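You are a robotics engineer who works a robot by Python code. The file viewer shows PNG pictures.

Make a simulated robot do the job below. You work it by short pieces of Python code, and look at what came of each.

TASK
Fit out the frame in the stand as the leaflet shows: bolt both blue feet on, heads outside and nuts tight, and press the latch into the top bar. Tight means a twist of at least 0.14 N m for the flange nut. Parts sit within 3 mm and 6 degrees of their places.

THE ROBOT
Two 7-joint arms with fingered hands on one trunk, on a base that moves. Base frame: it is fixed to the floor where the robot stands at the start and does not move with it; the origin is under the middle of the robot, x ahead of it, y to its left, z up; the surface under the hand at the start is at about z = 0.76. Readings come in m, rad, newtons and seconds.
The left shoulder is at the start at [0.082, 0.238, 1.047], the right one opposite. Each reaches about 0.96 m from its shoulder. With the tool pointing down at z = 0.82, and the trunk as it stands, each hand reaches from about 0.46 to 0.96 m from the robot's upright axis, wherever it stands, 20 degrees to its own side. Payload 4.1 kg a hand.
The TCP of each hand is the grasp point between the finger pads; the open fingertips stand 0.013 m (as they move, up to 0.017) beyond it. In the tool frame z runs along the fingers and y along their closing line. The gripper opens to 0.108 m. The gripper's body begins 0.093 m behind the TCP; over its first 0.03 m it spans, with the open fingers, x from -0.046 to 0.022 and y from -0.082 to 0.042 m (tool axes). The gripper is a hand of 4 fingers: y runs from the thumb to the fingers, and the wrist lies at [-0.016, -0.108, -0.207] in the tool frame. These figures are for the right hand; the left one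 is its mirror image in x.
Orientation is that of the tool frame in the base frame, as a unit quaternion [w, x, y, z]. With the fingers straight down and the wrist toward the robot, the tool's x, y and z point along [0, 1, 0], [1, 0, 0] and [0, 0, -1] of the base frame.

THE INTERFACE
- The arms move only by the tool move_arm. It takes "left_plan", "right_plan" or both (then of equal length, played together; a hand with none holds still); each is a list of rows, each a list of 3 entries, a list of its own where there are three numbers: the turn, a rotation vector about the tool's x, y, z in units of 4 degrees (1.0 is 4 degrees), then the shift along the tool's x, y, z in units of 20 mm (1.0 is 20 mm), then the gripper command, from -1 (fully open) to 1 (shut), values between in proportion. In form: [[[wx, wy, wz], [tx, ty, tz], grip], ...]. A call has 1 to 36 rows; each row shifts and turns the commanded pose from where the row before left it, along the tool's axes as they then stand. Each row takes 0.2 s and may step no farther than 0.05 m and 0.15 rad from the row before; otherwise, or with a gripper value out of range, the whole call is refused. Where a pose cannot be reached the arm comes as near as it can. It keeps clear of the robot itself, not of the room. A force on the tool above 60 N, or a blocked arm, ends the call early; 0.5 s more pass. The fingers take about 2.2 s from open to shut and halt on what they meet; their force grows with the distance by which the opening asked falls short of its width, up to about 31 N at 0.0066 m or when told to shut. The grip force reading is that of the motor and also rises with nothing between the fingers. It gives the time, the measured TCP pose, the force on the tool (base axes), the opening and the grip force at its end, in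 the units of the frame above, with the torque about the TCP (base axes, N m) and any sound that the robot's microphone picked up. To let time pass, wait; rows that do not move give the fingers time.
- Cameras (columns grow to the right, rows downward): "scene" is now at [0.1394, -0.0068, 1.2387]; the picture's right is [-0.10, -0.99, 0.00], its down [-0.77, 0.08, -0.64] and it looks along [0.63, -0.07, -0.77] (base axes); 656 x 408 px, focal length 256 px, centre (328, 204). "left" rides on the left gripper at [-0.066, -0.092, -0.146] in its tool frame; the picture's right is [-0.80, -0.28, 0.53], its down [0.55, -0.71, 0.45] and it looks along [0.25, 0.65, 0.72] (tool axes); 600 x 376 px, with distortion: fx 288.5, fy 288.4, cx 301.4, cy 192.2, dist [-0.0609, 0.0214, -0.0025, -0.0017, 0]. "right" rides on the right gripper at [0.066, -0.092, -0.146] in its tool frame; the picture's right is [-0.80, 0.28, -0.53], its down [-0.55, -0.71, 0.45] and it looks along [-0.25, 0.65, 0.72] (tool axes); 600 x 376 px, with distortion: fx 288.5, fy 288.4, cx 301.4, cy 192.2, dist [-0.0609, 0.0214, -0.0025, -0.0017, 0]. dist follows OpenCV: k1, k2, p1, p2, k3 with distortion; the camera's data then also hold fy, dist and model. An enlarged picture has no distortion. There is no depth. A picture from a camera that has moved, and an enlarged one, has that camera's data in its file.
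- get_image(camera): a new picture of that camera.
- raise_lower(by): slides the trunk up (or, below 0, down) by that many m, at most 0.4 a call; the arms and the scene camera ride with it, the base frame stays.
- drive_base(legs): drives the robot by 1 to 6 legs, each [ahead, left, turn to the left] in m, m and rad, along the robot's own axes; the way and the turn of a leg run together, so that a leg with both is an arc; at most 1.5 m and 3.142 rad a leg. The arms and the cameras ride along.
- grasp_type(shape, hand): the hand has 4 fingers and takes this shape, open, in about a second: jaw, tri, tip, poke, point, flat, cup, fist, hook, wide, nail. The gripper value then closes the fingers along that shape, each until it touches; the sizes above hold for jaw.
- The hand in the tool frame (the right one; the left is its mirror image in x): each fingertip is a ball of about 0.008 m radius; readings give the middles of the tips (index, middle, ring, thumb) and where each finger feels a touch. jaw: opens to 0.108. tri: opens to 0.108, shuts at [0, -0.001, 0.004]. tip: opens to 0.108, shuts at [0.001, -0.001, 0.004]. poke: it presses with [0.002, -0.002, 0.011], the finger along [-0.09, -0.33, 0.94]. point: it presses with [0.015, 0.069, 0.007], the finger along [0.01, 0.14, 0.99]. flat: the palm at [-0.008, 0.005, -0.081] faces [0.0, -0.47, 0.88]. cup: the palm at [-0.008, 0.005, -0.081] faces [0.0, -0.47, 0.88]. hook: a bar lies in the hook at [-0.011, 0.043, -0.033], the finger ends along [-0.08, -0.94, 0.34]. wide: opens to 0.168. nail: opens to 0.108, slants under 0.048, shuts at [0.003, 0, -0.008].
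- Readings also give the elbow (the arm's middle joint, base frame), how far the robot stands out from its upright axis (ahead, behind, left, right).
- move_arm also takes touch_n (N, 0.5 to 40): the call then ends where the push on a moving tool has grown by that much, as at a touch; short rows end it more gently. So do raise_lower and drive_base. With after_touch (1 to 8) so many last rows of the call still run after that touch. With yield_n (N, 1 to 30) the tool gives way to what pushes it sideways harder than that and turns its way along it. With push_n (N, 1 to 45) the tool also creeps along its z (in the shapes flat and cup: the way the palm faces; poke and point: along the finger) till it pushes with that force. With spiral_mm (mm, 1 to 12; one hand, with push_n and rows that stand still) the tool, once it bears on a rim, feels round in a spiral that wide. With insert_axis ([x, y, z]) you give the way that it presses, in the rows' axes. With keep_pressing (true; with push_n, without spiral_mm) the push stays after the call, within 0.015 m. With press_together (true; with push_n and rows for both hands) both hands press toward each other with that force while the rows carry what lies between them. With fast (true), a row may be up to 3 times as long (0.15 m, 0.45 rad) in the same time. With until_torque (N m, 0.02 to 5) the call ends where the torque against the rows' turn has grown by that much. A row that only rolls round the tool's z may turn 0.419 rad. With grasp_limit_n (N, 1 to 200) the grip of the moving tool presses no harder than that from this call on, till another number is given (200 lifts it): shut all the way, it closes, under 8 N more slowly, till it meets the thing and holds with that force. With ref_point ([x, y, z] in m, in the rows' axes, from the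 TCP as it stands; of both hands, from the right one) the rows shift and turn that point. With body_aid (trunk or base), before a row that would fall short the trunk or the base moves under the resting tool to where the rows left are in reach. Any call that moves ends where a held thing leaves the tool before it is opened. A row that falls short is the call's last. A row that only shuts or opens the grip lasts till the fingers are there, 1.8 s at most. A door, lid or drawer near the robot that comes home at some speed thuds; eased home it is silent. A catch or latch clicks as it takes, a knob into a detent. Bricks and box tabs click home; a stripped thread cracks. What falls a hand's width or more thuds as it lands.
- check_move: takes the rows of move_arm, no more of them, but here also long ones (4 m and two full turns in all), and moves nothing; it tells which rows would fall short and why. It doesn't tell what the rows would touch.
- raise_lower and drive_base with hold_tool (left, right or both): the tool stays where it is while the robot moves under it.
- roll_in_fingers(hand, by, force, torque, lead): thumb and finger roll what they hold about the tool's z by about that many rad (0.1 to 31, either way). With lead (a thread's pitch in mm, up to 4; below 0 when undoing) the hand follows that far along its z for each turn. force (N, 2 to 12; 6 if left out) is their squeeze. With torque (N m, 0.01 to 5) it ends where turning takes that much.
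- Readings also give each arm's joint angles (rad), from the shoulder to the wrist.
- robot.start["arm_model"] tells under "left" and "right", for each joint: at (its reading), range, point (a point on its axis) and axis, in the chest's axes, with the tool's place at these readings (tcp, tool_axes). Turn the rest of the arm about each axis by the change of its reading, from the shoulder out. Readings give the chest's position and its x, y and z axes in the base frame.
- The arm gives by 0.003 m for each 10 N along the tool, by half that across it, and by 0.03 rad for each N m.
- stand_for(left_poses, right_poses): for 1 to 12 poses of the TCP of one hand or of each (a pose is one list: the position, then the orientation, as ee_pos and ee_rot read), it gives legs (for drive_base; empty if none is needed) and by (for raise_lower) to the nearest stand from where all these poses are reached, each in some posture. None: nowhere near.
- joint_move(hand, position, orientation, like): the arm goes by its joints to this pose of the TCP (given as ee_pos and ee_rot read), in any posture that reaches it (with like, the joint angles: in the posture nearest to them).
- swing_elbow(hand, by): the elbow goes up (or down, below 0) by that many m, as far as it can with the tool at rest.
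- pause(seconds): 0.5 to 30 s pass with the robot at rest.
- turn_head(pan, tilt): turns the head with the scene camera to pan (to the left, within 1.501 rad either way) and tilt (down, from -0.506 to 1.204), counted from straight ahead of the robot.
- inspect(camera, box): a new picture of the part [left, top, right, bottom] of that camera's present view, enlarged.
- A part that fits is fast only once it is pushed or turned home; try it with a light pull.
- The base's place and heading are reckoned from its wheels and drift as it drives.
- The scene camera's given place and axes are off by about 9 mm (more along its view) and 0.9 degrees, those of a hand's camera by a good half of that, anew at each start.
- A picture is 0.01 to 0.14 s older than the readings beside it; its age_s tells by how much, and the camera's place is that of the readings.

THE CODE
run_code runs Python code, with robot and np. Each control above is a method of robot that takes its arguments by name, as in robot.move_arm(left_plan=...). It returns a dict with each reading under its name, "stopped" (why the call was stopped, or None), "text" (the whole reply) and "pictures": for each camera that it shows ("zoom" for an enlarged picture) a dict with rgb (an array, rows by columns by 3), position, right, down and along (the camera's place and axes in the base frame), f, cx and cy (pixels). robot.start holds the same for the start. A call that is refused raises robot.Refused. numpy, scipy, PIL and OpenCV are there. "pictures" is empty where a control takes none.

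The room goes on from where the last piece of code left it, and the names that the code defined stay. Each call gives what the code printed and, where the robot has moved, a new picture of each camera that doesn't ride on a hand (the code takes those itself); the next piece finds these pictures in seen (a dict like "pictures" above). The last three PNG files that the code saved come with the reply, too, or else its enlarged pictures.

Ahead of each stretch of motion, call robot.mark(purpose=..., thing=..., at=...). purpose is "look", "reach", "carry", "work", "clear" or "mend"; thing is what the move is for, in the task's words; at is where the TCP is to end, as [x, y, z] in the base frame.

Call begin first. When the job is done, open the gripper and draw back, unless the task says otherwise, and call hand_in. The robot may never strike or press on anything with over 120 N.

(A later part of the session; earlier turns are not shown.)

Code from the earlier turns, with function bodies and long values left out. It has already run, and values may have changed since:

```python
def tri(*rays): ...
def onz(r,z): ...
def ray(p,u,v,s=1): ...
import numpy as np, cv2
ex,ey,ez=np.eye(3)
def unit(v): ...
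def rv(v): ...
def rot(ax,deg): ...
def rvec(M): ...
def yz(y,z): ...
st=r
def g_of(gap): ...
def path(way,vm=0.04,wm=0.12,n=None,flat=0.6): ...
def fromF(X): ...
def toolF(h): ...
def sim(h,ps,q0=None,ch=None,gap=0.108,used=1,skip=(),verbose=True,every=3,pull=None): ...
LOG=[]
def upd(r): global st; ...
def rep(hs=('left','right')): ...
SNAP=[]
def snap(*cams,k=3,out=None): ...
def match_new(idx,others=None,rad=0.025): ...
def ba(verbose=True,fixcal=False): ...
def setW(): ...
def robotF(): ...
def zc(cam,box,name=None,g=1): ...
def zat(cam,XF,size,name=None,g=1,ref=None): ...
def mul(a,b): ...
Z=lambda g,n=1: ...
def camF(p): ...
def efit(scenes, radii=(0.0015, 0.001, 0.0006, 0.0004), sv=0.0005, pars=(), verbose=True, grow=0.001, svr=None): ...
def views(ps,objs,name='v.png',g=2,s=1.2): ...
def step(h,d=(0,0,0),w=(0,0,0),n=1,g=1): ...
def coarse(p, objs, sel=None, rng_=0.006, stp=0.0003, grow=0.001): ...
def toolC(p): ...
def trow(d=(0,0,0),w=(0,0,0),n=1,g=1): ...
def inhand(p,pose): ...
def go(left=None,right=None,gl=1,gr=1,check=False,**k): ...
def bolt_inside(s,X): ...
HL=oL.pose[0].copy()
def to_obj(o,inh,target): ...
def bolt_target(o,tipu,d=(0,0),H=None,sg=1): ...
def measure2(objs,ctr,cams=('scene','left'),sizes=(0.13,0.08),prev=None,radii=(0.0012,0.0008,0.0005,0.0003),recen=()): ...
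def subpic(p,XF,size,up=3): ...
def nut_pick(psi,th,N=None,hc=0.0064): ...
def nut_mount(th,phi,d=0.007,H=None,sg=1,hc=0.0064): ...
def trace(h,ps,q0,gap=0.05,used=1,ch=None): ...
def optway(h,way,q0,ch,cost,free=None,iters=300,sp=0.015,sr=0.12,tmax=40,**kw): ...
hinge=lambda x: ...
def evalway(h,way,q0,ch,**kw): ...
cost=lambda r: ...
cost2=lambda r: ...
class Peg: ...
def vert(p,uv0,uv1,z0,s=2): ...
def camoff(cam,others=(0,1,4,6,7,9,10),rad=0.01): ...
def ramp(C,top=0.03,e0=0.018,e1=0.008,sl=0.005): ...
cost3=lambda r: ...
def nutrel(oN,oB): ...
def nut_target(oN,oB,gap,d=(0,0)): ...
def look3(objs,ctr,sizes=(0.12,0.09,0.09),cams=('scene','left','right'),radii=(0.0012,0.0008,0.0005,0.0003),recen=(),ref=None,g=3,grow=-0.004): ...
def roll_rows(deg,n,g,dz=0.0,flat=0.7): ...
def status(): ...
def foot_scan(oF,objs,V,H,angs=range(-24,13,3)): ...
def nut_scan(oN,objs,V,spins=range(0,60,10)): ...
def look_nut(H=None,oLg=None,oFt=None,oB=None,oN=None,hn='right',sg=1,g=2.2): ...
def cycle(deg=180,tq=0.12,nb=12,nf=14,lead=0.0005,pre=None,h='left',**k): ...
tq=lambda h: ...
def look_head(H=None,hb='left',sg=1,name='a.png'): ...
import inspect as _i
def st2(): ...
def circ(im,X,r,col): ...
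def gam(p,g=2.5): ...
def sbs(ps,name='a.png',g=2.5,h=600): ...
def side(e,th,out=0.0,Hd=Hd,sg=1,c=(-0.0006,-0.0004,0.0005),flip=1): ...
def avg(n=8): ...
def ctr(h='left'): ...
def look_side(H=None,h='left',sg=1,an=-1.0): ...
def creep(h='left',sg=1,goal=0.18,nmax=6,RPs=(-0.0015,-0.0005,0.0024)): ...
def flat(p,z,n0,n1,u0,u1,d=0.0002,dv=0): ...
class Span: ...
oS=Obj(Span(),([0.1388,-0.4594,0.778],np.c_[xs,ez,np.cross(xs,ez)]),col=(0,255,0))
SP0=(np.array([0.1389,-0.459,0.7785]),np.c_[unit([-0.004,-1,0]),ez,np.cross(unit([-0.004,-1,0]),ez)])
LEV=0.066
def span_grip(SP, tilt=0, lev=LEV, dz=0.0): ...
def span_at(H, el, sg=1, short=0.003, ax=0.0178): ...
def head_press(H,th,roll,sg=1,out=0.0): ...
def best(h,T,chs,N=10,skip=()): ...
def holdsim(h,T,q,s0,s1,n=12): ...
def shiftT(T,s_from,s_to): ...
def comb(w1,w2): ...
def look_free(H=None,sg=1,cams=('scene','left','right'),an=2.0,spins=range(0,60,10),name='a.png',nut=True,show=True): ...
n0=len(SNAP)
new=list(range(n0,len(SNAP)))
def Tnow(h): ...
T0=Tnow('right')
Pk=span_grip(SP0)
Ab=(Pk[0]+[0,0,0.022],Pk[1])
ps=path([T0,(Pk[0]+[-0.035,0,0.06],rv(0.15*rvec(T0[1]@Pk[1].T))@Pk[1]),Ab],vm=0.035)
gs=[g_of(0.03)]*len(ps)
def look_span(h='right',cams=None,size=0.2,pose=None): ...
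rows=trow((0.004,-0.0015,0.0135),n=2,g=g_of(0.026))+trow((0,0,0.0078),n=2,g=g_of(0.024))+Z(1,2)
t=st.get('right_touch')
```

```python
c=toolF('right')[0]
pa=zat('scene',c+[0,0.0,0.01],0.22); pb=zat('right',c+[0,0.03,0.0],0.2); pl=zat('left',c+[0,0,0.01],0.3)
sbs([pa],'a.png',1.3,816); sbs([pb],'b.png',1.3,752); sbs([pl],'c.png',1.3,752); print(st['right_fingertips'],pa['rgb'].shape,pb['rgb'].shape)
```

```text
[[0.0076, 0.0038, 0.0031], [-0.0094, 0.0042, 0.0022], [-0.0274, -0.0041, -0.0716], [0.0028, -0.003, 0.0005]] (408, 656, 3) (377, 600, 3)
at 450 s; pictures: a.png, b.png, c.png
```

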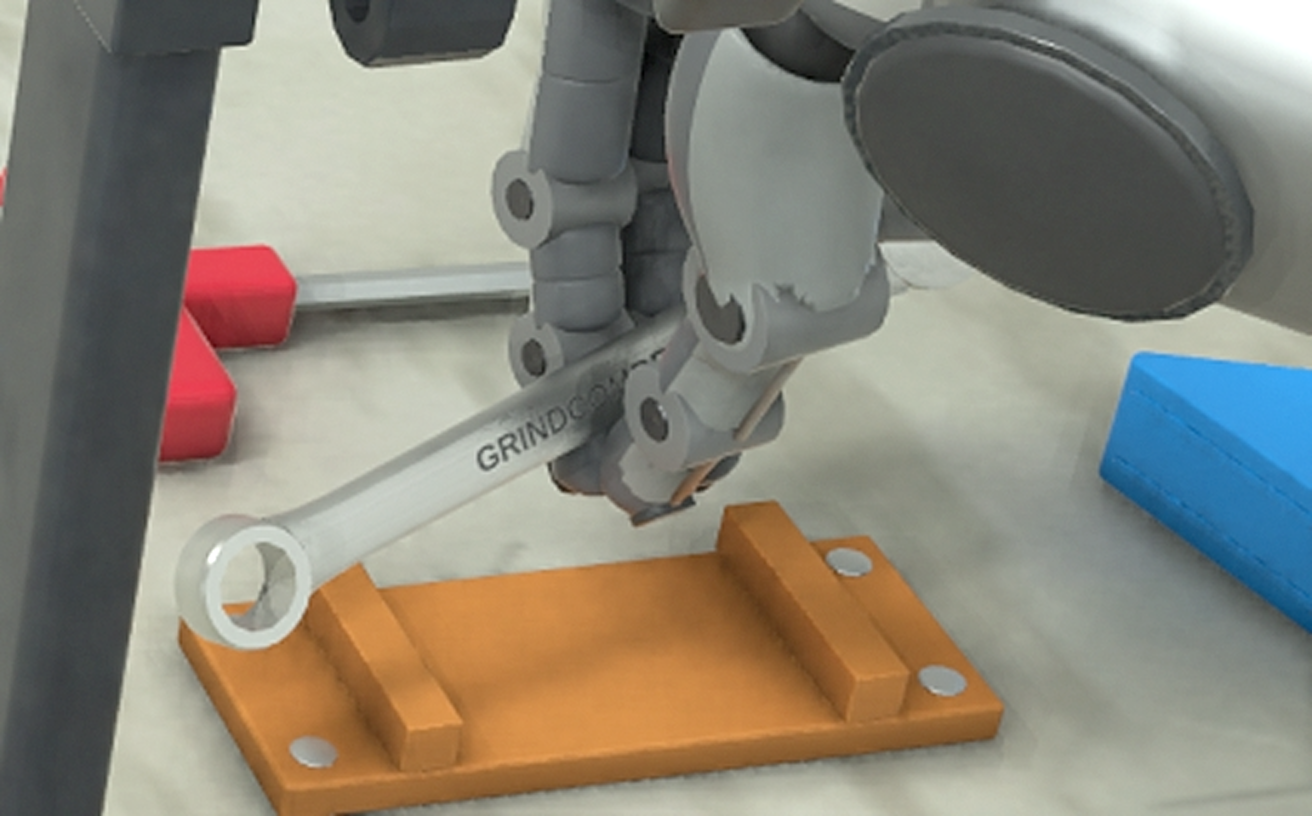

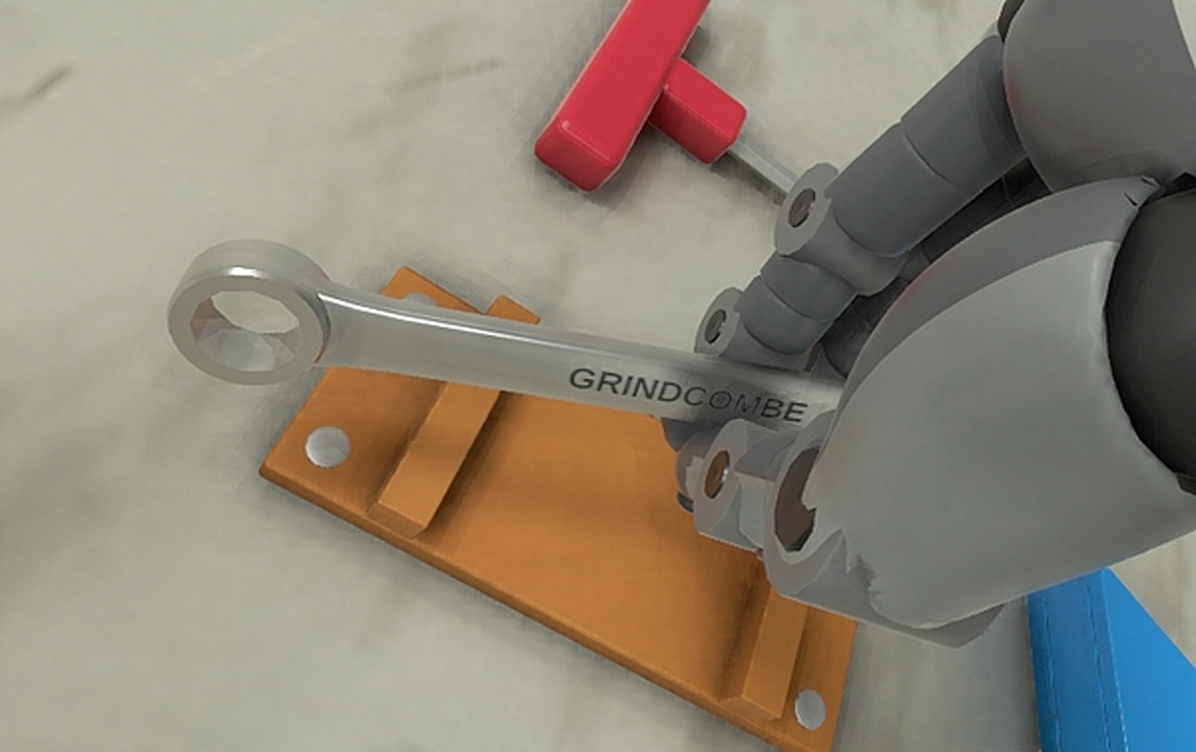

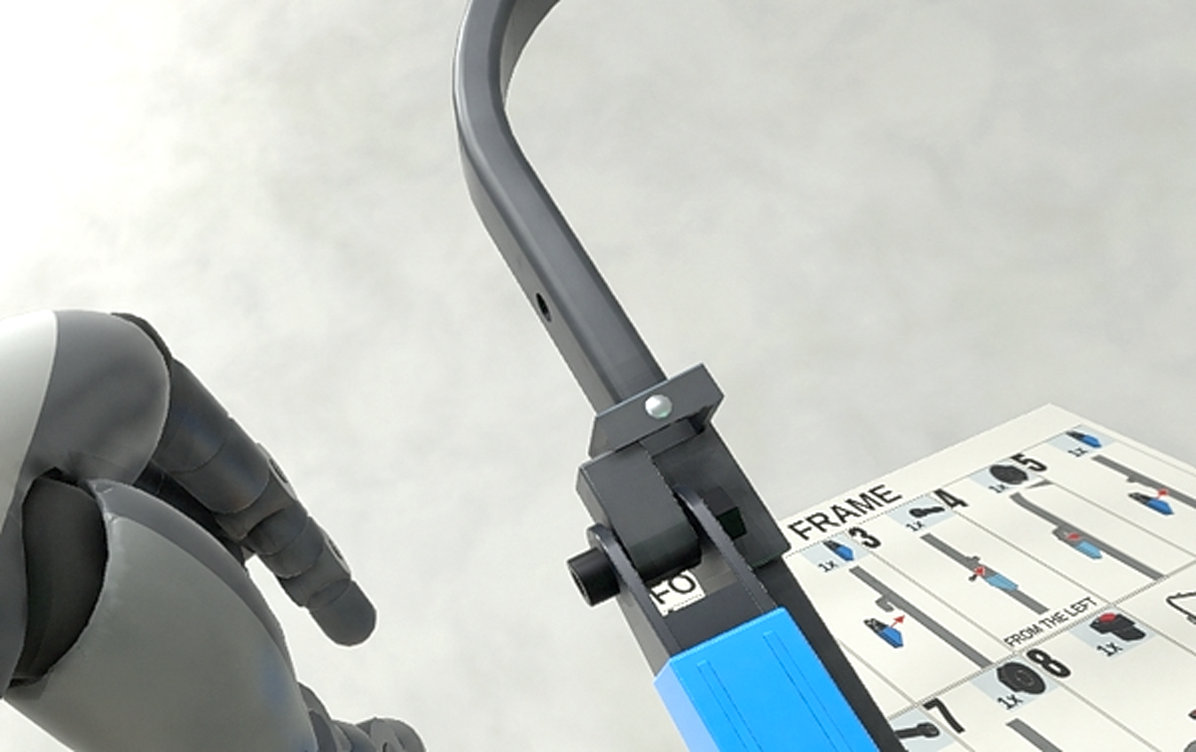

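```python
def tri2(a,b):
    return tri(ray(camF(a[0]),a[1]/2,a[2]/2),ray(camF(b[0]),b[1]/2,b[2]/2))
R1,e1=tri2((pa,256,585),(pb,248,330))[:2]; G1,e2=tri2((pa,486,459),(pb,581,378))[:2]; print(R1,e1,G1,e2)
x=unit(G1-R1); best_=None
for rl in (35,50,65,80):
    y0=unit(ez-x*(ez@x)); y=rot(x,rl)@y0
    if y[0]>0: y=rot(x,-rl)@y0
    oS.pose=(R1-y*0.0045+x*0.151,np.c_[x,y,np.cross(x,y)]); oS.sp=0.003; oS.sr=0.1
    for p in (pa,pb): p['sv']=0.001; p.pop('dv0',None); p.pop('dv',None)
    efit([([pb,pa],[oS])],grow=-0.002,radii=(0.002,0.0012,0.0008,0.0005),verbose=False); sc=sum(coarse(p,[oS],[oS],rng_=0.0005)[1] for p in (pa,pb))
    print(rl,sc,oS.pose[0],oS.pose[1][:,0],oS.pose[1][:,1])
    if best_ is None or sc>best_[0]: best_=(sc,oS.pose)
oS.pose=best_[1]; efit([([pb,pa],[oS])],grow=-0.002,radii=(0.0008,0.0005),verbose=False); views([pb,pa],[oS],'a.png',g=1.3,s=1.1)
ih=inhand(pb,oS.pose); print((ih[0]*1000).round(1),ih[1].round(3),[(l,((ih[0]-ih[1][:,0]*l/1000)*1000).round(1)) for l in (60,70,80,151)])
```

```text
[ 0.1131 -0.307   0.812 ] [0.0004 0.0004] [ 0.1292 -0.3518  0.8204] [0.0001 0.0001]
35 0.5019687159716864 [ 0.1664 -0.4467  0.8339] [ 0.3268 -0.9306  0.1648] [-0.7073 -0.1251  0.6958]
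50 0.9078839409829995 [ 0.1658 -0.4469  0.8357] [ 0.3192 -0.9308  0.1783] [-0.8791 -0.2206  0.4224]
65 0.8956290683623732 [ 0.1656 -0.4468  0.8364] [ 0.3186 -0.9303  0.1816] [-0.8816 -0.2205  0.4174]
80 0.883757090250997 [ 0.1662 -0.4464  0.8372] [ 0.3238 -0.9277  0.186 ] [-0.8815 -0.2244  0.4156]
[-60.6  26.5 -23.8] [[-0.93  -0.225 -0.292]
 [ 0.322 -0.88  -0.35 ]
 [-0.178 -0.419  0.89 ]] [(60, array([ -4.8,   7.1, -13.1])), (70, array([  4.5,   3.9, -11.4])), (80, array([13.8,  0.7, -9.6])), (151, array([ 79.8, -22.2,   3.1]))]
at 450 s; pictures: a.png
```

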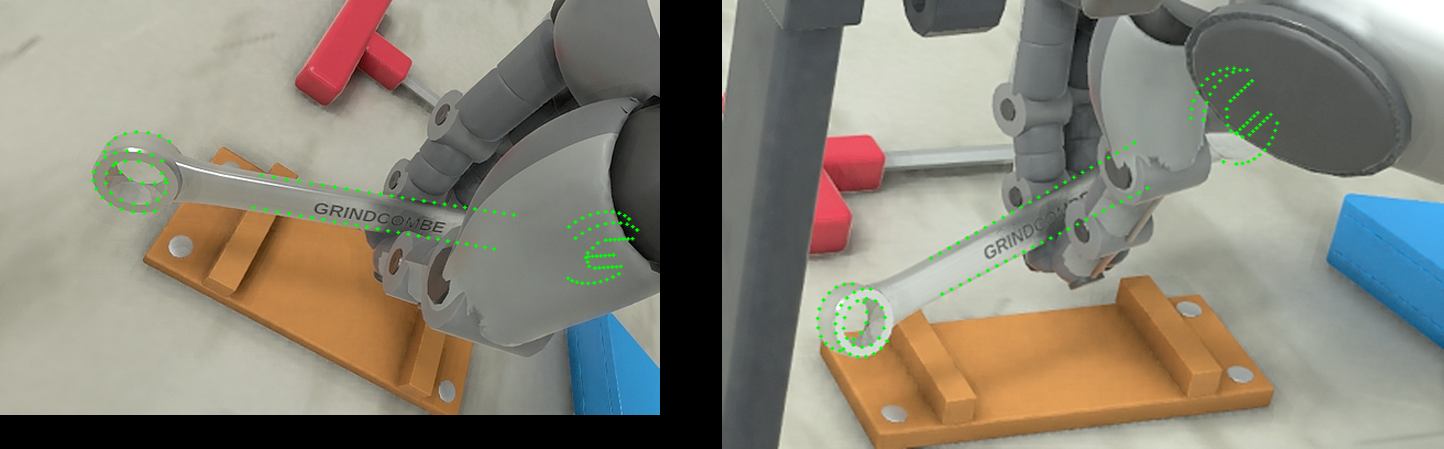

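```python
T0=toolC(pb); x=(T0[1]@ih[1])[:,0]; Rm=rv(unit(np.cross(x,-ey))*np.arccos(x@-ey)); M=Rm@T0[1]; hp=ih[0]-ih[1][:,0]*0.070
Tg=(np.array([0.1355,-0.389,0.0])-M@hp,M); tips=np.array([st['right_fingertips'][i] for i in (0,1,3)]); low=((tips@M.T)[:,2]-0.009).min()
Tg[0][2]=0.7655+0.002-low; print(Tg[0],'handle z',(Tg[0]+M@hp),low)
ps=path([T0,(Tg[0]+[0,0,0.014],M),Tg],vm=0.008,wm=0.07); sim('right',ps,gap=0.003,used=2,skip=('table',),every=4)
robot.mark(purpose='mend',thing='spanner',at=fromF(Tg[0]).tolist())
r=go(right=(T0,ps),gr=1,check=True); st2(); TGs=Tg
pa=zat('scene',Tg[0]+[0,0.0,0.005],0.22); pb=zat('right',Tg[0]+[0,0.03,0.0],0.2); sbs([pa],'a.png',1.3,700); sbs([pb],'b.png',1.3,650)
```

```text
[ 0.1307 -0.3899  0.7805] handle z [ 0.1355 -0.389   0.7923] -0.012965428309139045
0 [ 0.138 -0.387  0.812] [ 0.9   1.03 -0.8   1.67  0.91 -1.18  0.76] e0.000 m0.83 (0.039, 'brR') (0.031, 'brR') b0.36 [-0.28 -0.53  0.97]
4 [ 0.131 -0.39   0.801] [ 0.83  1.02 -0.75  1.7   0.85 -1.22  1.05] e0.000 m0.79 (0.045, 'brR') (0.036, 'brR') b0.35 [-0.29 -0.54  0.95]
8 [ 0.131 -0.39   0.78 ] [ 0.8   1.   -0.75  1.69  0.81 -1.2   1.1 ] e0.000 m0.81 (0.051, 'brR') (0.045, 'brR') b0.35 [-0.3  -0.53  0.93]
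right rows 9 min margin 0.79 arm (0.039, 'brR') hand (0.031, 'brR') err 0.0002
every row is in reach
left gap 0.0254 grip 0.0 F [ 1.   0.9 -0.1] T [0.008 0.044 0.01 ] touch None
right gap 0.0 grip 10.5 F [0.8 0.1 1.6] T [-0.028  0.023  0.01 ] touch [[0.0072, 0.0022, -0.0027], [-0.0107, -0.0001, 0.0067], None, None]
452.1 None []
at 452 s; pictures: scene, a.png, b.png
```

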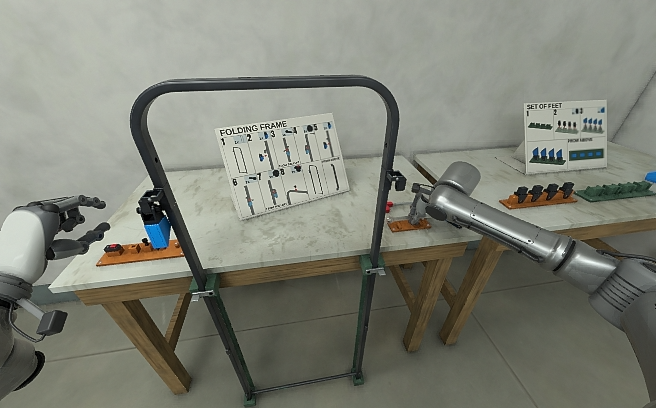

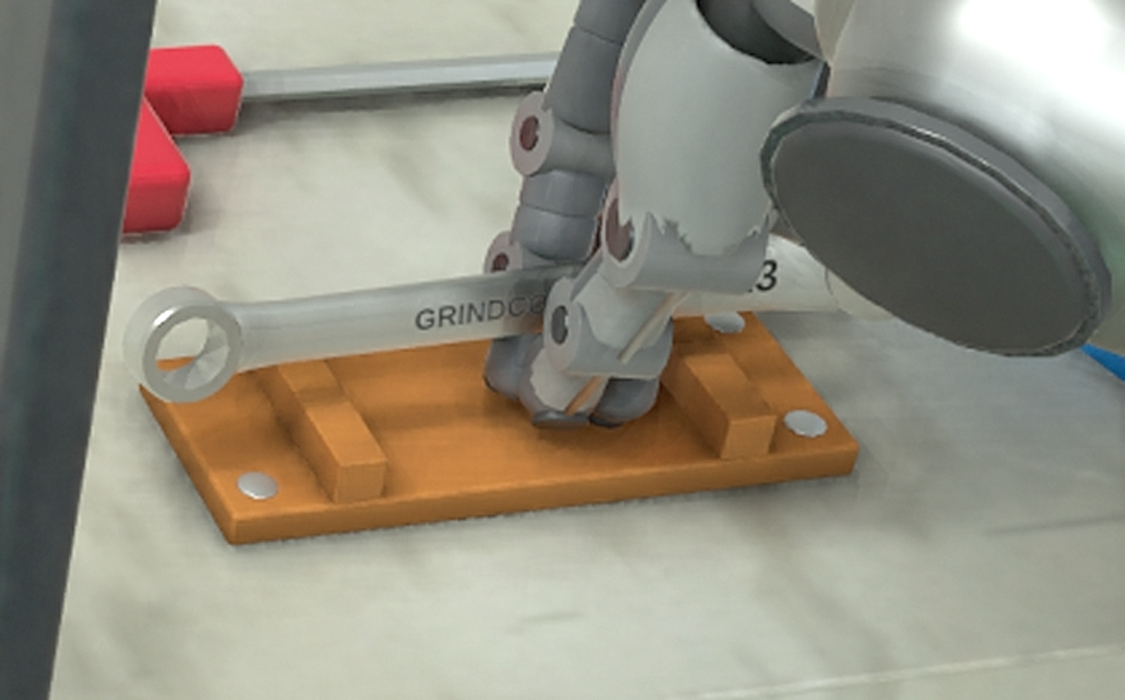

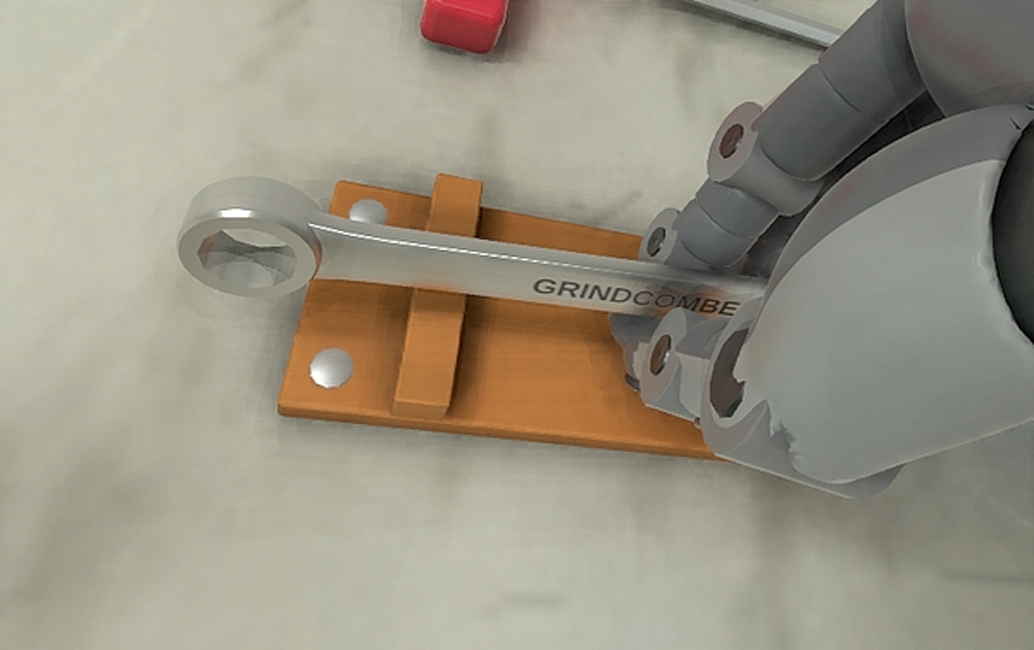

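```python
rows=[]
for i,gp in enumerate((0.006,0.010,0.015,0.021,0.028,0.036)): rows+=step('right',(0,0,0.001),n=1,g=g_of(gp))
upd(robot.move_arm(right_plan=rows)); st2()
pa=zat('scene',Tg[0]+[0,0.0,0.005],0.22); pb=zat('right',Tg[0]+[0,0.03,0.0],0.2); sbs([pa],'a.png',1.3,700); sbs([pb],'b.png',1.3,650)
```

```text
left gap 0.0254 grip 0.1 F [ 0.5  0.4 -0.5] T [0.005 0.054 0.01 ] touch None
right gap 0.0311 grip 0.0 F [ 0.2  0.9 -0.2] T [-0.003  0.01  -0.01 ] touch None
453.8 None []
at 454 s; pictures: scene, a.png, b.png
```

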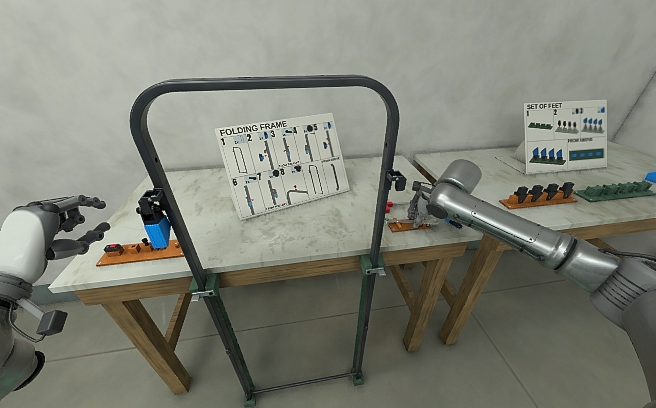

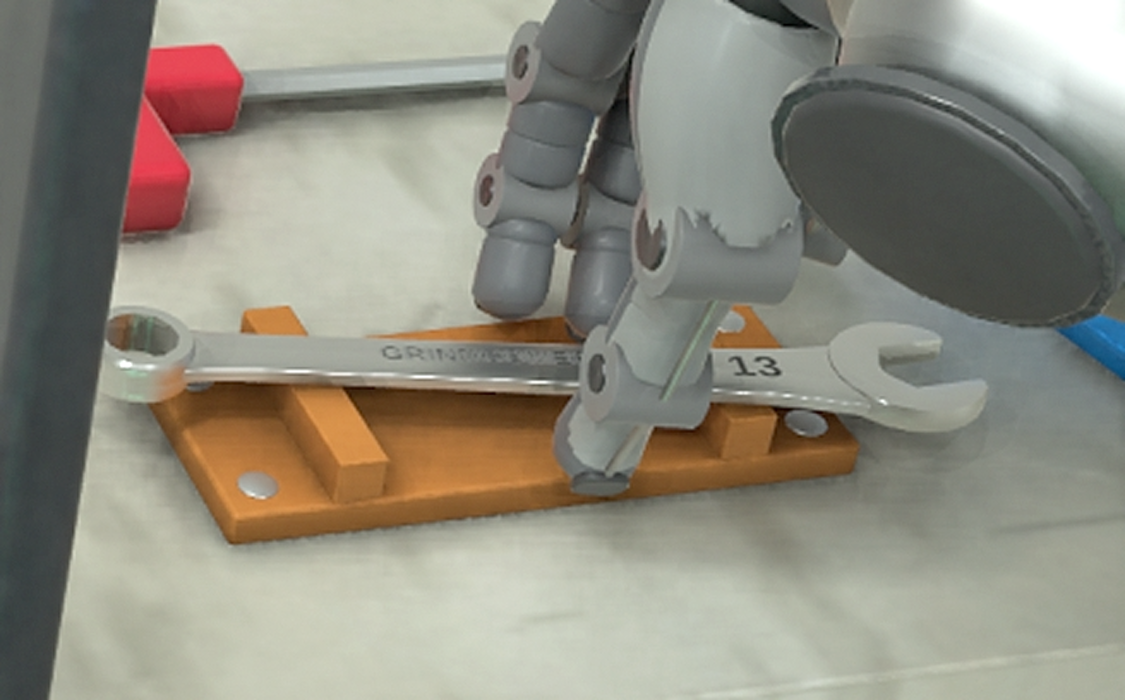

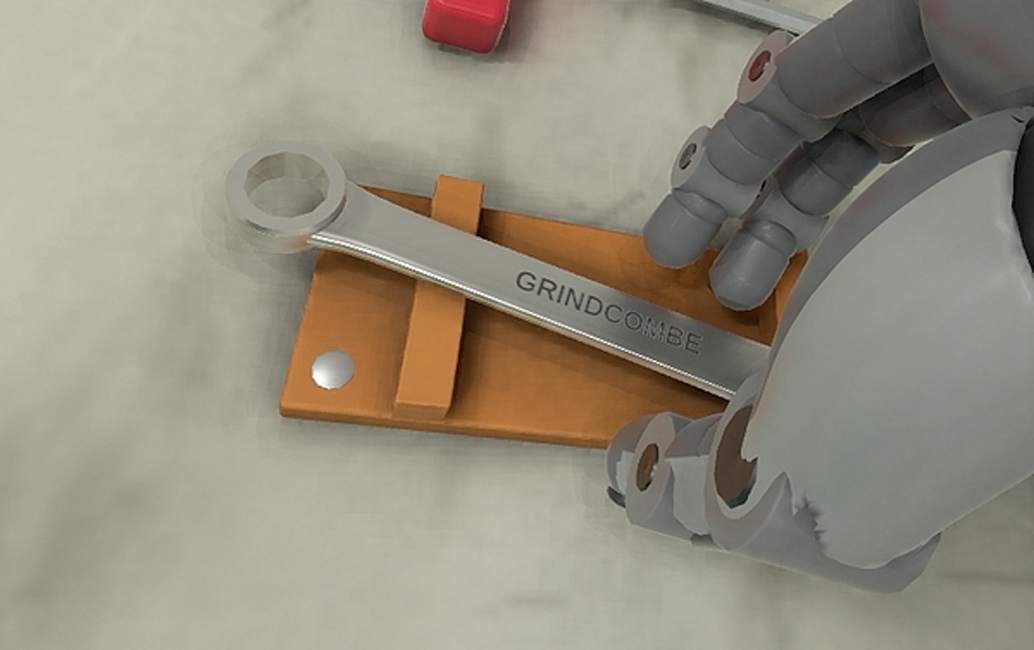

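```python
R1=onz(ray(camF(pb),287*600/1034,186*600/1034),0.783); J1=onz(ray(camF(pa),925*656/1125,368*656/1125),0.781); print(R1,J1)
x=unit((J1-R1)*[1,1,0]); oS.pose=(np.r_[(R1+x*0.151)[:2],0.7785],np.c_[x,ez,np.cross(x,ez)]); oS.sp=0.003; oS.sr=0.03
for p in (pa,pb): p['sv']=0.001
efit([([pb,pa],[oS])],grow=-0.002,radii=(0.002,0.0012,0.0008,0.0005)); views([pb,pa],[oS],'a.png',g=1.3,s=1.1)
x=unit(oS.pose[1][:,0]*[1,1,0]); SP1=(np.r_[oS.pose[0][:2],0.7785],np.c_[x,ez,np.cross(x,ez)]); print(SP1[0],x,oS.pose[0])
def nail_grip(SP,lev=0.071,h='right',z=-0.001):
    x,y,zz=SP[1].T; M=yz(-zz,-y); return (SP[0]-x*lev-M@np.array([0.0024 if h=='right' else -0.0024,0,z]),M)
Pn=nail_grip(SP1); T0=toolC(pb); ps=path([T0,(Pn[0]+[0,0,0.03],Pn[1])],vm=0.012,wm=0.08); print(len(ps))
r=go(right=(T0,ps),gr=g_of(0.036),check=True)
upd(robot.grasp_type(shape='nail',hand='right')); print(st['t'],st['right_finger_gap'],st['right_fingertips'])
print([(l['t'],l['left_finger_gap'],l['left_fingertips'][0],l['left_fingertips'][3],l['left_grip_force']) for l in LOG if l.get('left_shape')=='nail'][:60:6])
```

```text
[ 0.1489 -0.311   0.783 ] [ 0.1184 -0.4612  0.781 ]
Span pos [ 0.1176 -0.4587  0.7792] d [-1.29  0.31  0.75] rot [ 0.74  1.99 -0.57] +- [0.18 0.29 0.21] n [72, 115]
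views [[-0.61, -0.12, -0.25], [0.47, 0.15, 0.34]] {}
[ 0.1176 -0.4587  0.7785] [-0.2086 -0.978  -0.    ] [ 0.1176 -0.4587  0.7793]
4
every row is in reach
456.0 0.1049 [[0.0005, 0.0567, 0.0041], [-0.0098, -0.0046, -0.0475], [-0.0274, -0.0077, -0.0597], [-0.0069, -0.0607, 0.002]]
[(145.9, 0.0999, [0.0002, 0.0609, 0.0028], [0.0063, -0.0611, 0.0021], 0.1), (167.3, 0.0219, [-0.0023, 0.0194, -0.0078], [0.0009, -0.0201, -0.0088], 0.0), (213.0, 0.0166, [-0.0015, 0.0173, -0.0076], [-0.001, -0.0172, -0.0085], 0.1), (234.2, 0.0084, [-0.0032, 0.0127, -0.0086], [-0.002, -0.0106, -0.0088], 9.2), (258.1, 0.0178, [-0.0021, 0.017, -0.0072], [-0.0009, -0.0172, -0.009], 0.2), (283.7, 0.0083, [-0.0036, 0.0114, -0.0082], [-0.0024, -0.0121, -0.0083], 6.2), (308.8, 0.0052, [-0.0031, 0.0092, -0.0078], [-0.0022, -0.0111, -0.0092], 5.2), (333.4, 0.0121, [-0.002, 0.0098, -0.0101], [-0.0023, -0.013, -0.0106], 8.6), (343.9, 0.0101, [-0.0034, 0.0091, -0.0092], [-0.001, -0.0126, -0.009], 7.8), (356.4, 0.01, [-0.0033, 0.0096, -0.0087], [-0.0021, -0.0116, -0.0102], 16.1)]
at 456 s; pictures: scene, a.png
```

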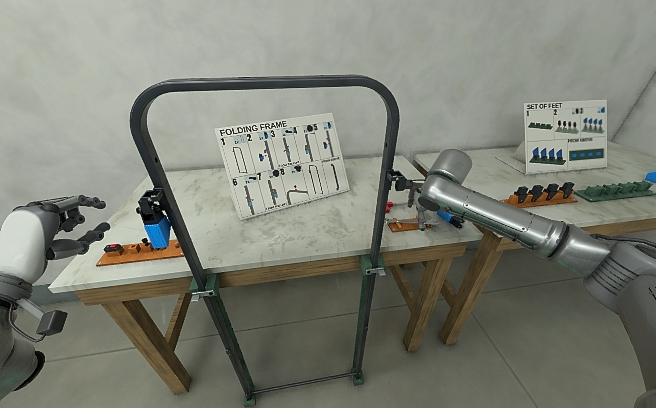

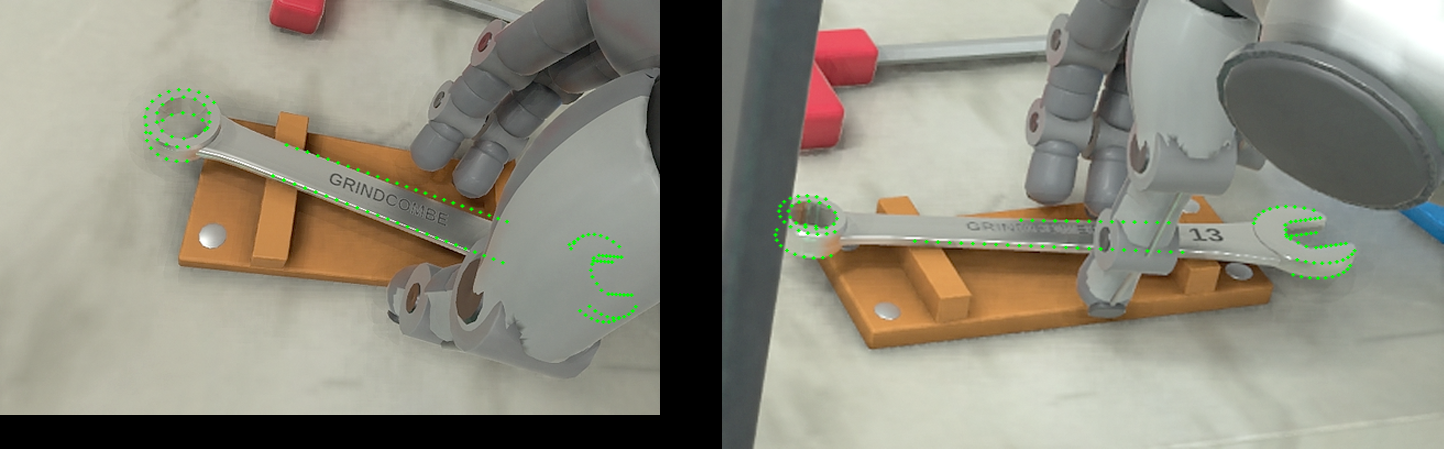

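```python
robot.mark(purpose='reach',thing='spanner',at=fromF(Pn[0]).tolist())
T0=Tnow('right'); ps=[T0]*6+path([T0,(Pn[0]+[0,0,0.009],Pn[1])],n=4); sim('right',ps[-1:],gap=0.024,skip=('table',))
r=go(right=(T0,ps),gr=g_of(0.023)); st2(); print(st['right_fingertips'])
oS.pose=SP1; oS.sp=0.001; oS.sr=0.01; LEV=0.071; V,ih=look_span()
```

```text
0 [ 0.132 -0.392  0.786] [ 0.87  1.01 -0.84  1.7   0.77 -1.25  0.99] e0.000 m0.76 (0.033, 'brR') (0.035, 'brR') b0.35 [-0.28 -0.53  0.95]
right rows 1 min margin 0.76 arm (0.033, 'brR') hand (0.035, 'brR') err 0.0000
left gap 0.0254 grip 0.1 F [ 0.6  0.8 -0.2] T [0.014 0.025 0.01 ] touch None
right gap 0.0235 grip 0.1 F [ 0.3 -0.7  0.1] T [ 0.005  0.054 -0.01 ] touch None
460.1 None []
[[0.0018, 0.0193, -0.0075], [-0.009, -0.0039, -0.051], [-0.0274, -0.0077, -0.0587], [-0.0003, -0.0197, -0.01]]
Span pos [ 0.1177 -0.4589  0.7789] d [ 0.15 -0.15  0.35] rot [ 0.02  0.86 -0.53] +- [0.14 0.29 0.11] n [100, 104]
views [[-0.7, -0.31, 1.13], [1.29, -0.31, 0.29]] {}
jaw in hand [-66.2  -2.9   6. ] 
 [[-1.    -0.003  0.013]
 [-0.013  0.019 -1.   ]
 [ 0.003 -1.    -0.019]] handle at TCP [ 4.8 -2.   5.8]
at 460 s; pictures: scene, a.png
```

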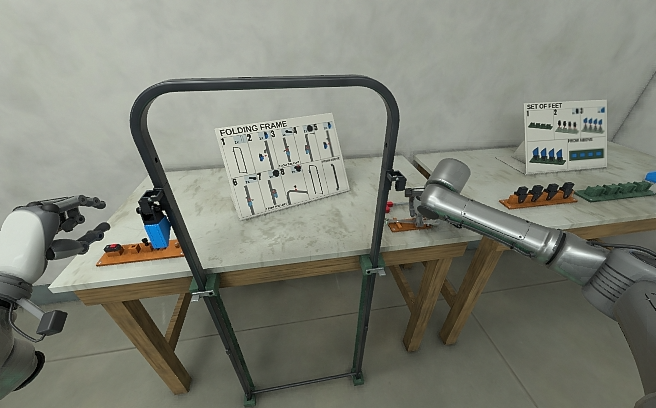

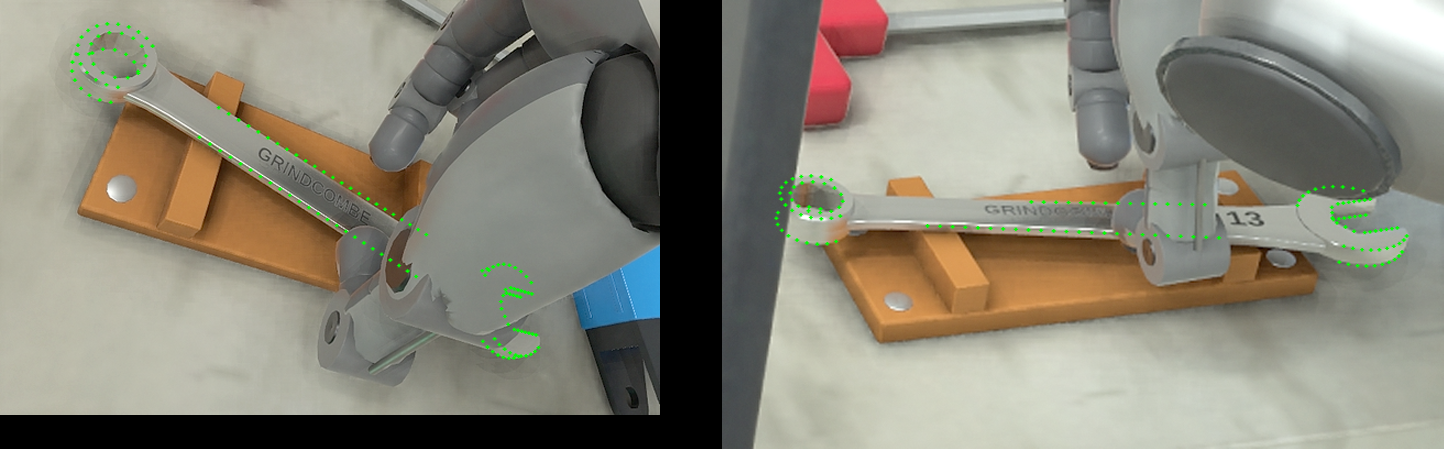

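```python
rows=trow((0.0015,-0.001,0.0092),n=2,g=g_of(0.023))+Z(1,2)
upd(robot.move_arm(right_plan=rows,grasp_limit_n=9)); st2(); print(st['right_fingertips'],st['right_mean force'])
V,ih=look_span()
```

```text
left gap 0.0254 grip 0.1 F [ 0.1 -0.2  0. ] T [-0.026 -0.018  0.01 ] touch None
right gap 0.0088 grip 5.2 F [-0.3 -0.4  1.9] T [0.007 0.012 0.01 ] touch [[0.0008, 0.0061, -0.0035], None, None, [0.0008, -0.0071, -0.0037]]
462.3 None []
[[0.0026, 0.0117, -0.0082], [-0.0084, -0.0039, -0.0588], [-0.0265, -0.0065, -0.0654], [0.0009, -0.0129, -0.0087]] [0.16, -0.23, 1.77]
Span pos [ 0.1182 -0.4586  0.7791] d [0.49 0.29 0.27] rot [0.05 0.42 0.55] +- [0.17 0.33 0.11] n [97, 80]
views [[0.14, 1.44, 0.67], [1.81, -0.29, 0.4]] {}
jaw in hand [-67.7  -0.5  -1.7] 
 [[-1.    -0.001  0.005]
 [-0.005  0.026 -1.   ]
 [ 0.001 -1.    -0.026]] handle at TCP [ 3.3 -0.2 -1.7]
at 462 s; pictures: scene, a.png
```

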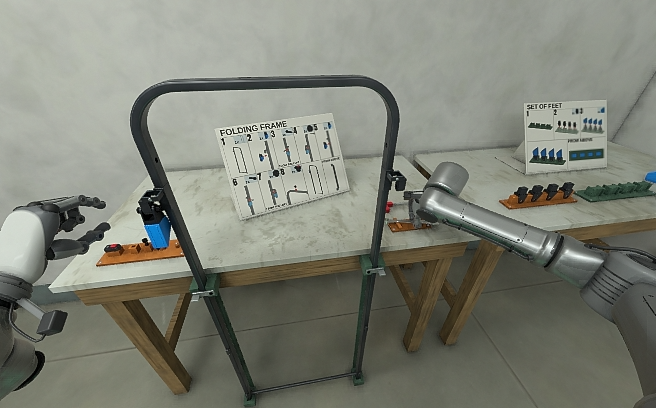

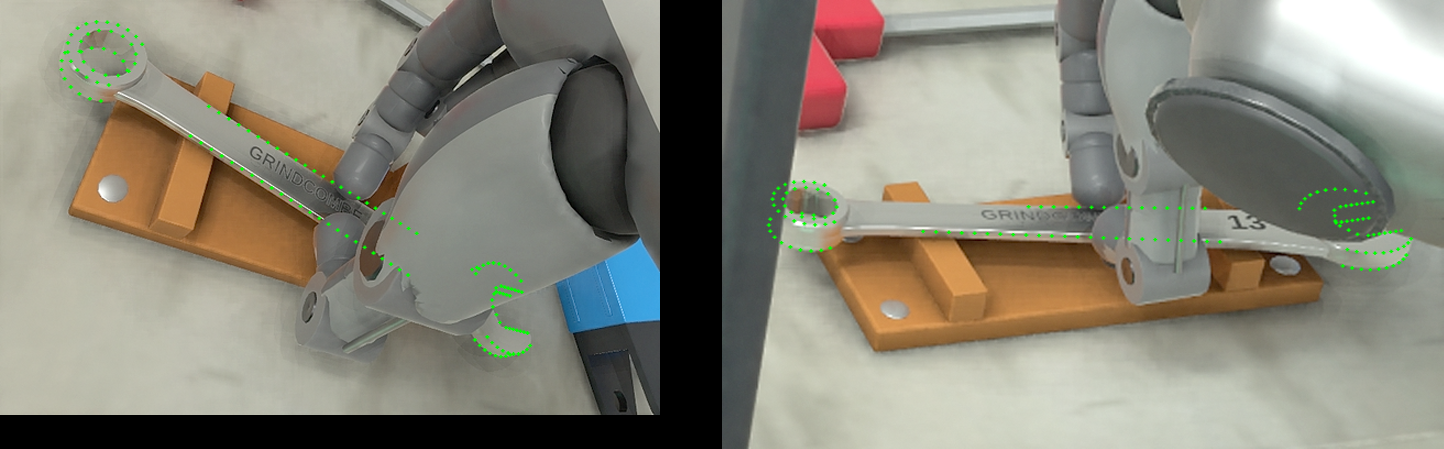

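```python
robot.mark(purpose='carry',thing='spanner',at=fromF(span_grip(span_at(HL,10))[0]).tolist())
upd(robot.move_arm(right_plan=trow((0,0,-0.003),n=1,g=1)+trow((0,0,-0.008),n=1,g=1))); st2(); print(st['right_fingertips'])
oS.pose=(SP1[0]+[0,0,0.010],SP1[1]); oS.sp=0.003; oS.sr=0.08; V,ih=look_span()
```

```text
left gap 0.0254 grip 0.0 F [-0.3 -0.1 -0.4] T [0.017 0.047 0.   ] touch None
right gap 0.0061 grip 9.1 F [-0.6 -0.9 -0.5] T [ 0.008 -0.029  0.   ] touch [[-0.002, 0.0071, -0.0002], None, None, [0.0005, -0.0051, -0.0037]]
463.2 None []
[[0.0025, 0.0114, -0.0067], [-0.0096, -0.0025, -0.0601], [-0.0278, -0.0056, -0.0665], [0.0026, -0.011, -0.0089]]
Span pos [ 0.1153 -0.4588  0.7857] d [-2.22 -0.11 -2.8 ] rot [ 0.09  1.2  -0.26] +- [0.2  0.66 0.17] n [79, 67]
views [[1.0, 0.98, 0.44], [-1.98, -1.03, -1.68]] {}
jaw in hand [-68.3  -1.7   1.6] 
 [[-1.    -0.002  0.009]
 [-0.009  0.024 -1.   ]
 [ 0.002 -1.    -0.024]] handle at TCP [ 2.7 -1.1  1.4]
at 463 s; pictures: scene, a.png
```

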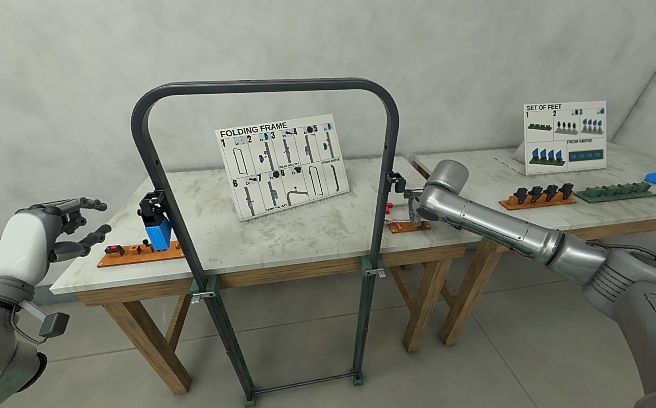

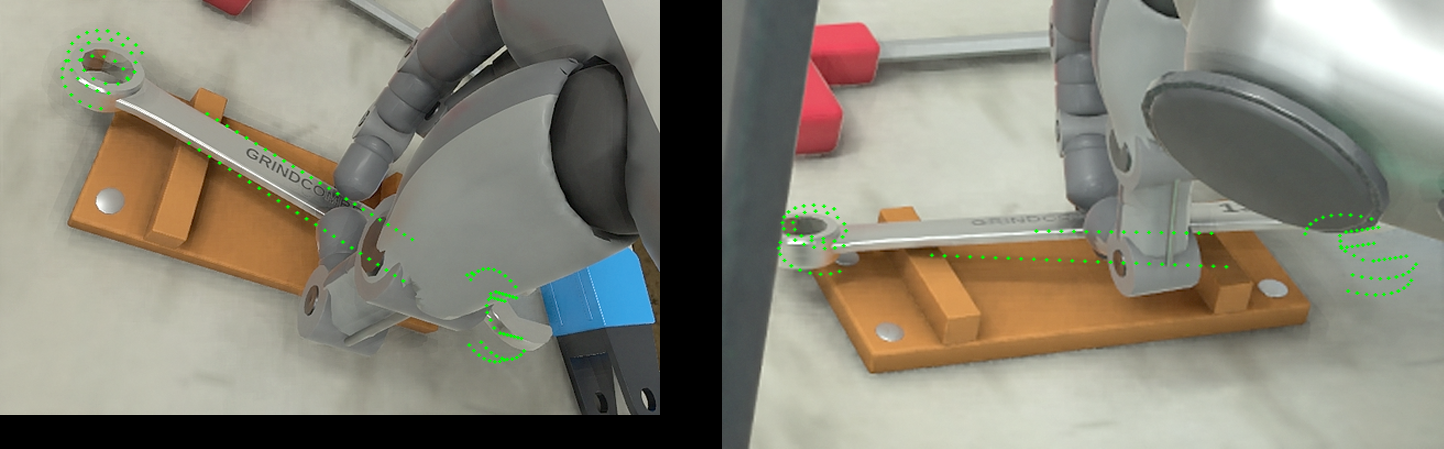

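```python
def span_scan(V,base,pv,pitches=(-8,0,8),rolls=(-15,0,15),yaws=(0,),lev=0.071):
    best_=None
    for a in pitches:
      for b in rolls:
        for c in yaws:
            M=base@rot(ez,a)@rot(ey,c)@rot(ex,b); oS.pose=(pv+M[:,0]*lev,M); oS.sp=0.003; oS.sr=0.1
            for p in V: p['sv']=0.001; p.pop('dv0',None); p.pop('dv',None)
            efit([(V,[oS])],grow=-0.003,radii=(0.002,0.001,0.0005),verbose=False); sc=sum(np.nan_to_num(coarse(p,[oS],[oS],rng_=0.0005)[1]) for p in V)
            if best_ is None or sc>best_[0]: best_=(sc,oS.pose,(a,b,c))
    oS.pose=best_[1]; efit([(V,[oS])],grow=-0.003,radii=(0.0008,0.0005),verbose=False); views(V,[oS],'a.png',g=1.3,s=1.1)
    ih=inhand(V[0],oS.pose); print(best_[0],best_[2],'jaw in hand',(ih[0]*1000).round(1),'\n',ih[1].round(3),'handle at TCP',((ih[0]-ih[1][:,0]*lev)*1000).round(1)); return ih
ih=span_scan(V,SP1[1],SP1[0]-SP1[1][:,0]*0.071+[0,0,0.010],pitches=(4,9),rolls=(-20,-8,8,20))
print([(l,(oS.pose[0]-oS.pose[1][:,0]*l/1000).round(4)) for l in (0,36,71,114,151)])
```

```text
0.6307541784621735 (4, -20, 0) jaw in hand [-68.5   0.2  -6.9] 
 [[-0.997  0.077  0.023]
 [ 0.002  0.313 -0.95 ]
 [-0.081 -0.947 -0.312]] handle at TCP [ 2.3  0.  -1.1]
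[(0, array([ 0.1181, -0.4585,  0.7945])), (36, array([ 0.1253, -0.4234,  0.7914])), (71, array([ 0.1324, -0.3892,  0.7884])), (114, array([ 0.141 , -0.3473,  0.7847])), (151, array([ 0.1485, -0.3112,  0.7816]))]
at 463 s; pictures: a.png
```

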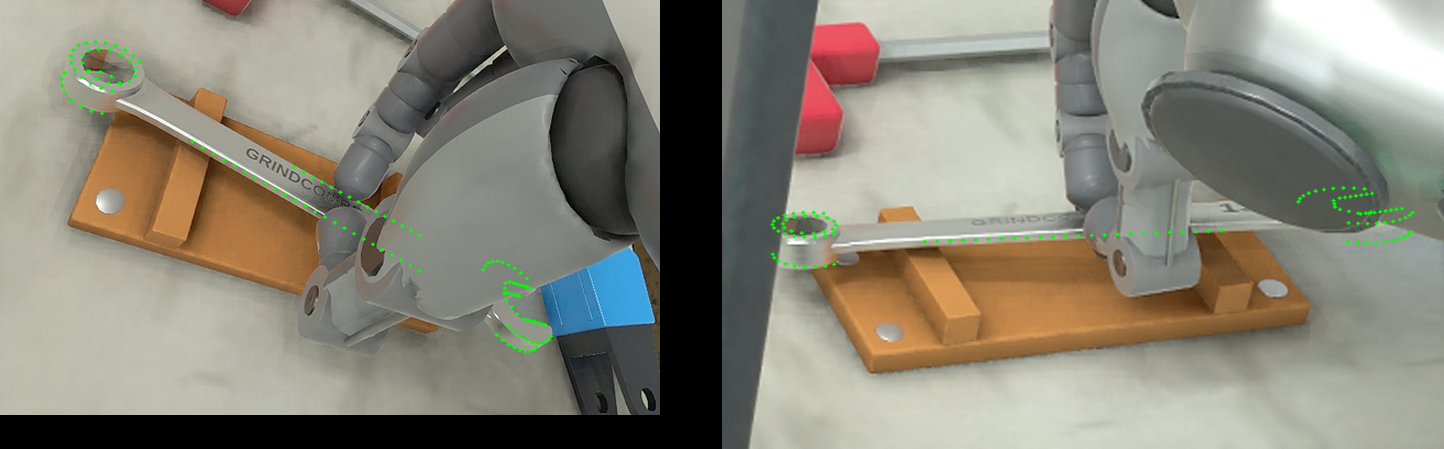

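```python
upd(robot.move_arm(right_plan=step('right',(0,-0.003,0.035),n=2,g=1))); st2(); print(st['right_fingertips'])
def refit_span(h='right',cams=('scene',),size=0.21,lev=0.071,**k):
    T=Tnow(h); P=mul(T,refit_span.ih); c=P[0]-P[1][:,0]*0.075; V=[zat(h,c,size)]+[zat(q,c,size) for q in cams]
    ih=span_scan(V,P[1],P[0]-P[1][:,0]*lev,**{**dict(pitches=(0,),rolls=(0,)),**k},lev=lev); refit_span.ih=ih; return V,ih
refit_span.ih=ih; V,ih=refit_span(pitches=(0,3),rolls=(0,-8))
```

```text
left gap 0.0254 grip 0.0 F [-0.5 -0.   0.7] T [0.01  0.003 0.03 ] touch None
right gap 0.0046 grip 9.1 F [-0.1  0.4 -1.8] T [0.01  0.003 0.01 ] touch [[-0.0022, 0.0081, 0.0014], None, None, [0.001, -0.0036, -0.0041]]
464.1 None []
[[0.0024, 0.0103, -0.0062], [-0.0088, -0.002, -0.063], [-0.0262, -0.005, -0.0711], [0.0017, -0.0098, -0.0095]]
1.0371892571271686 (3, 0, 0) jaw in hand [-67.7   1.1 -11.4] 
 [[-0.986  0.15   0.066]
 [-0.003  0.385 -0.923]
 [-0.164 -0.91  -0.38 ]] handle at TCP [2.3 1.3 0.3]
at 464 s; pictures: scene, a.png
```

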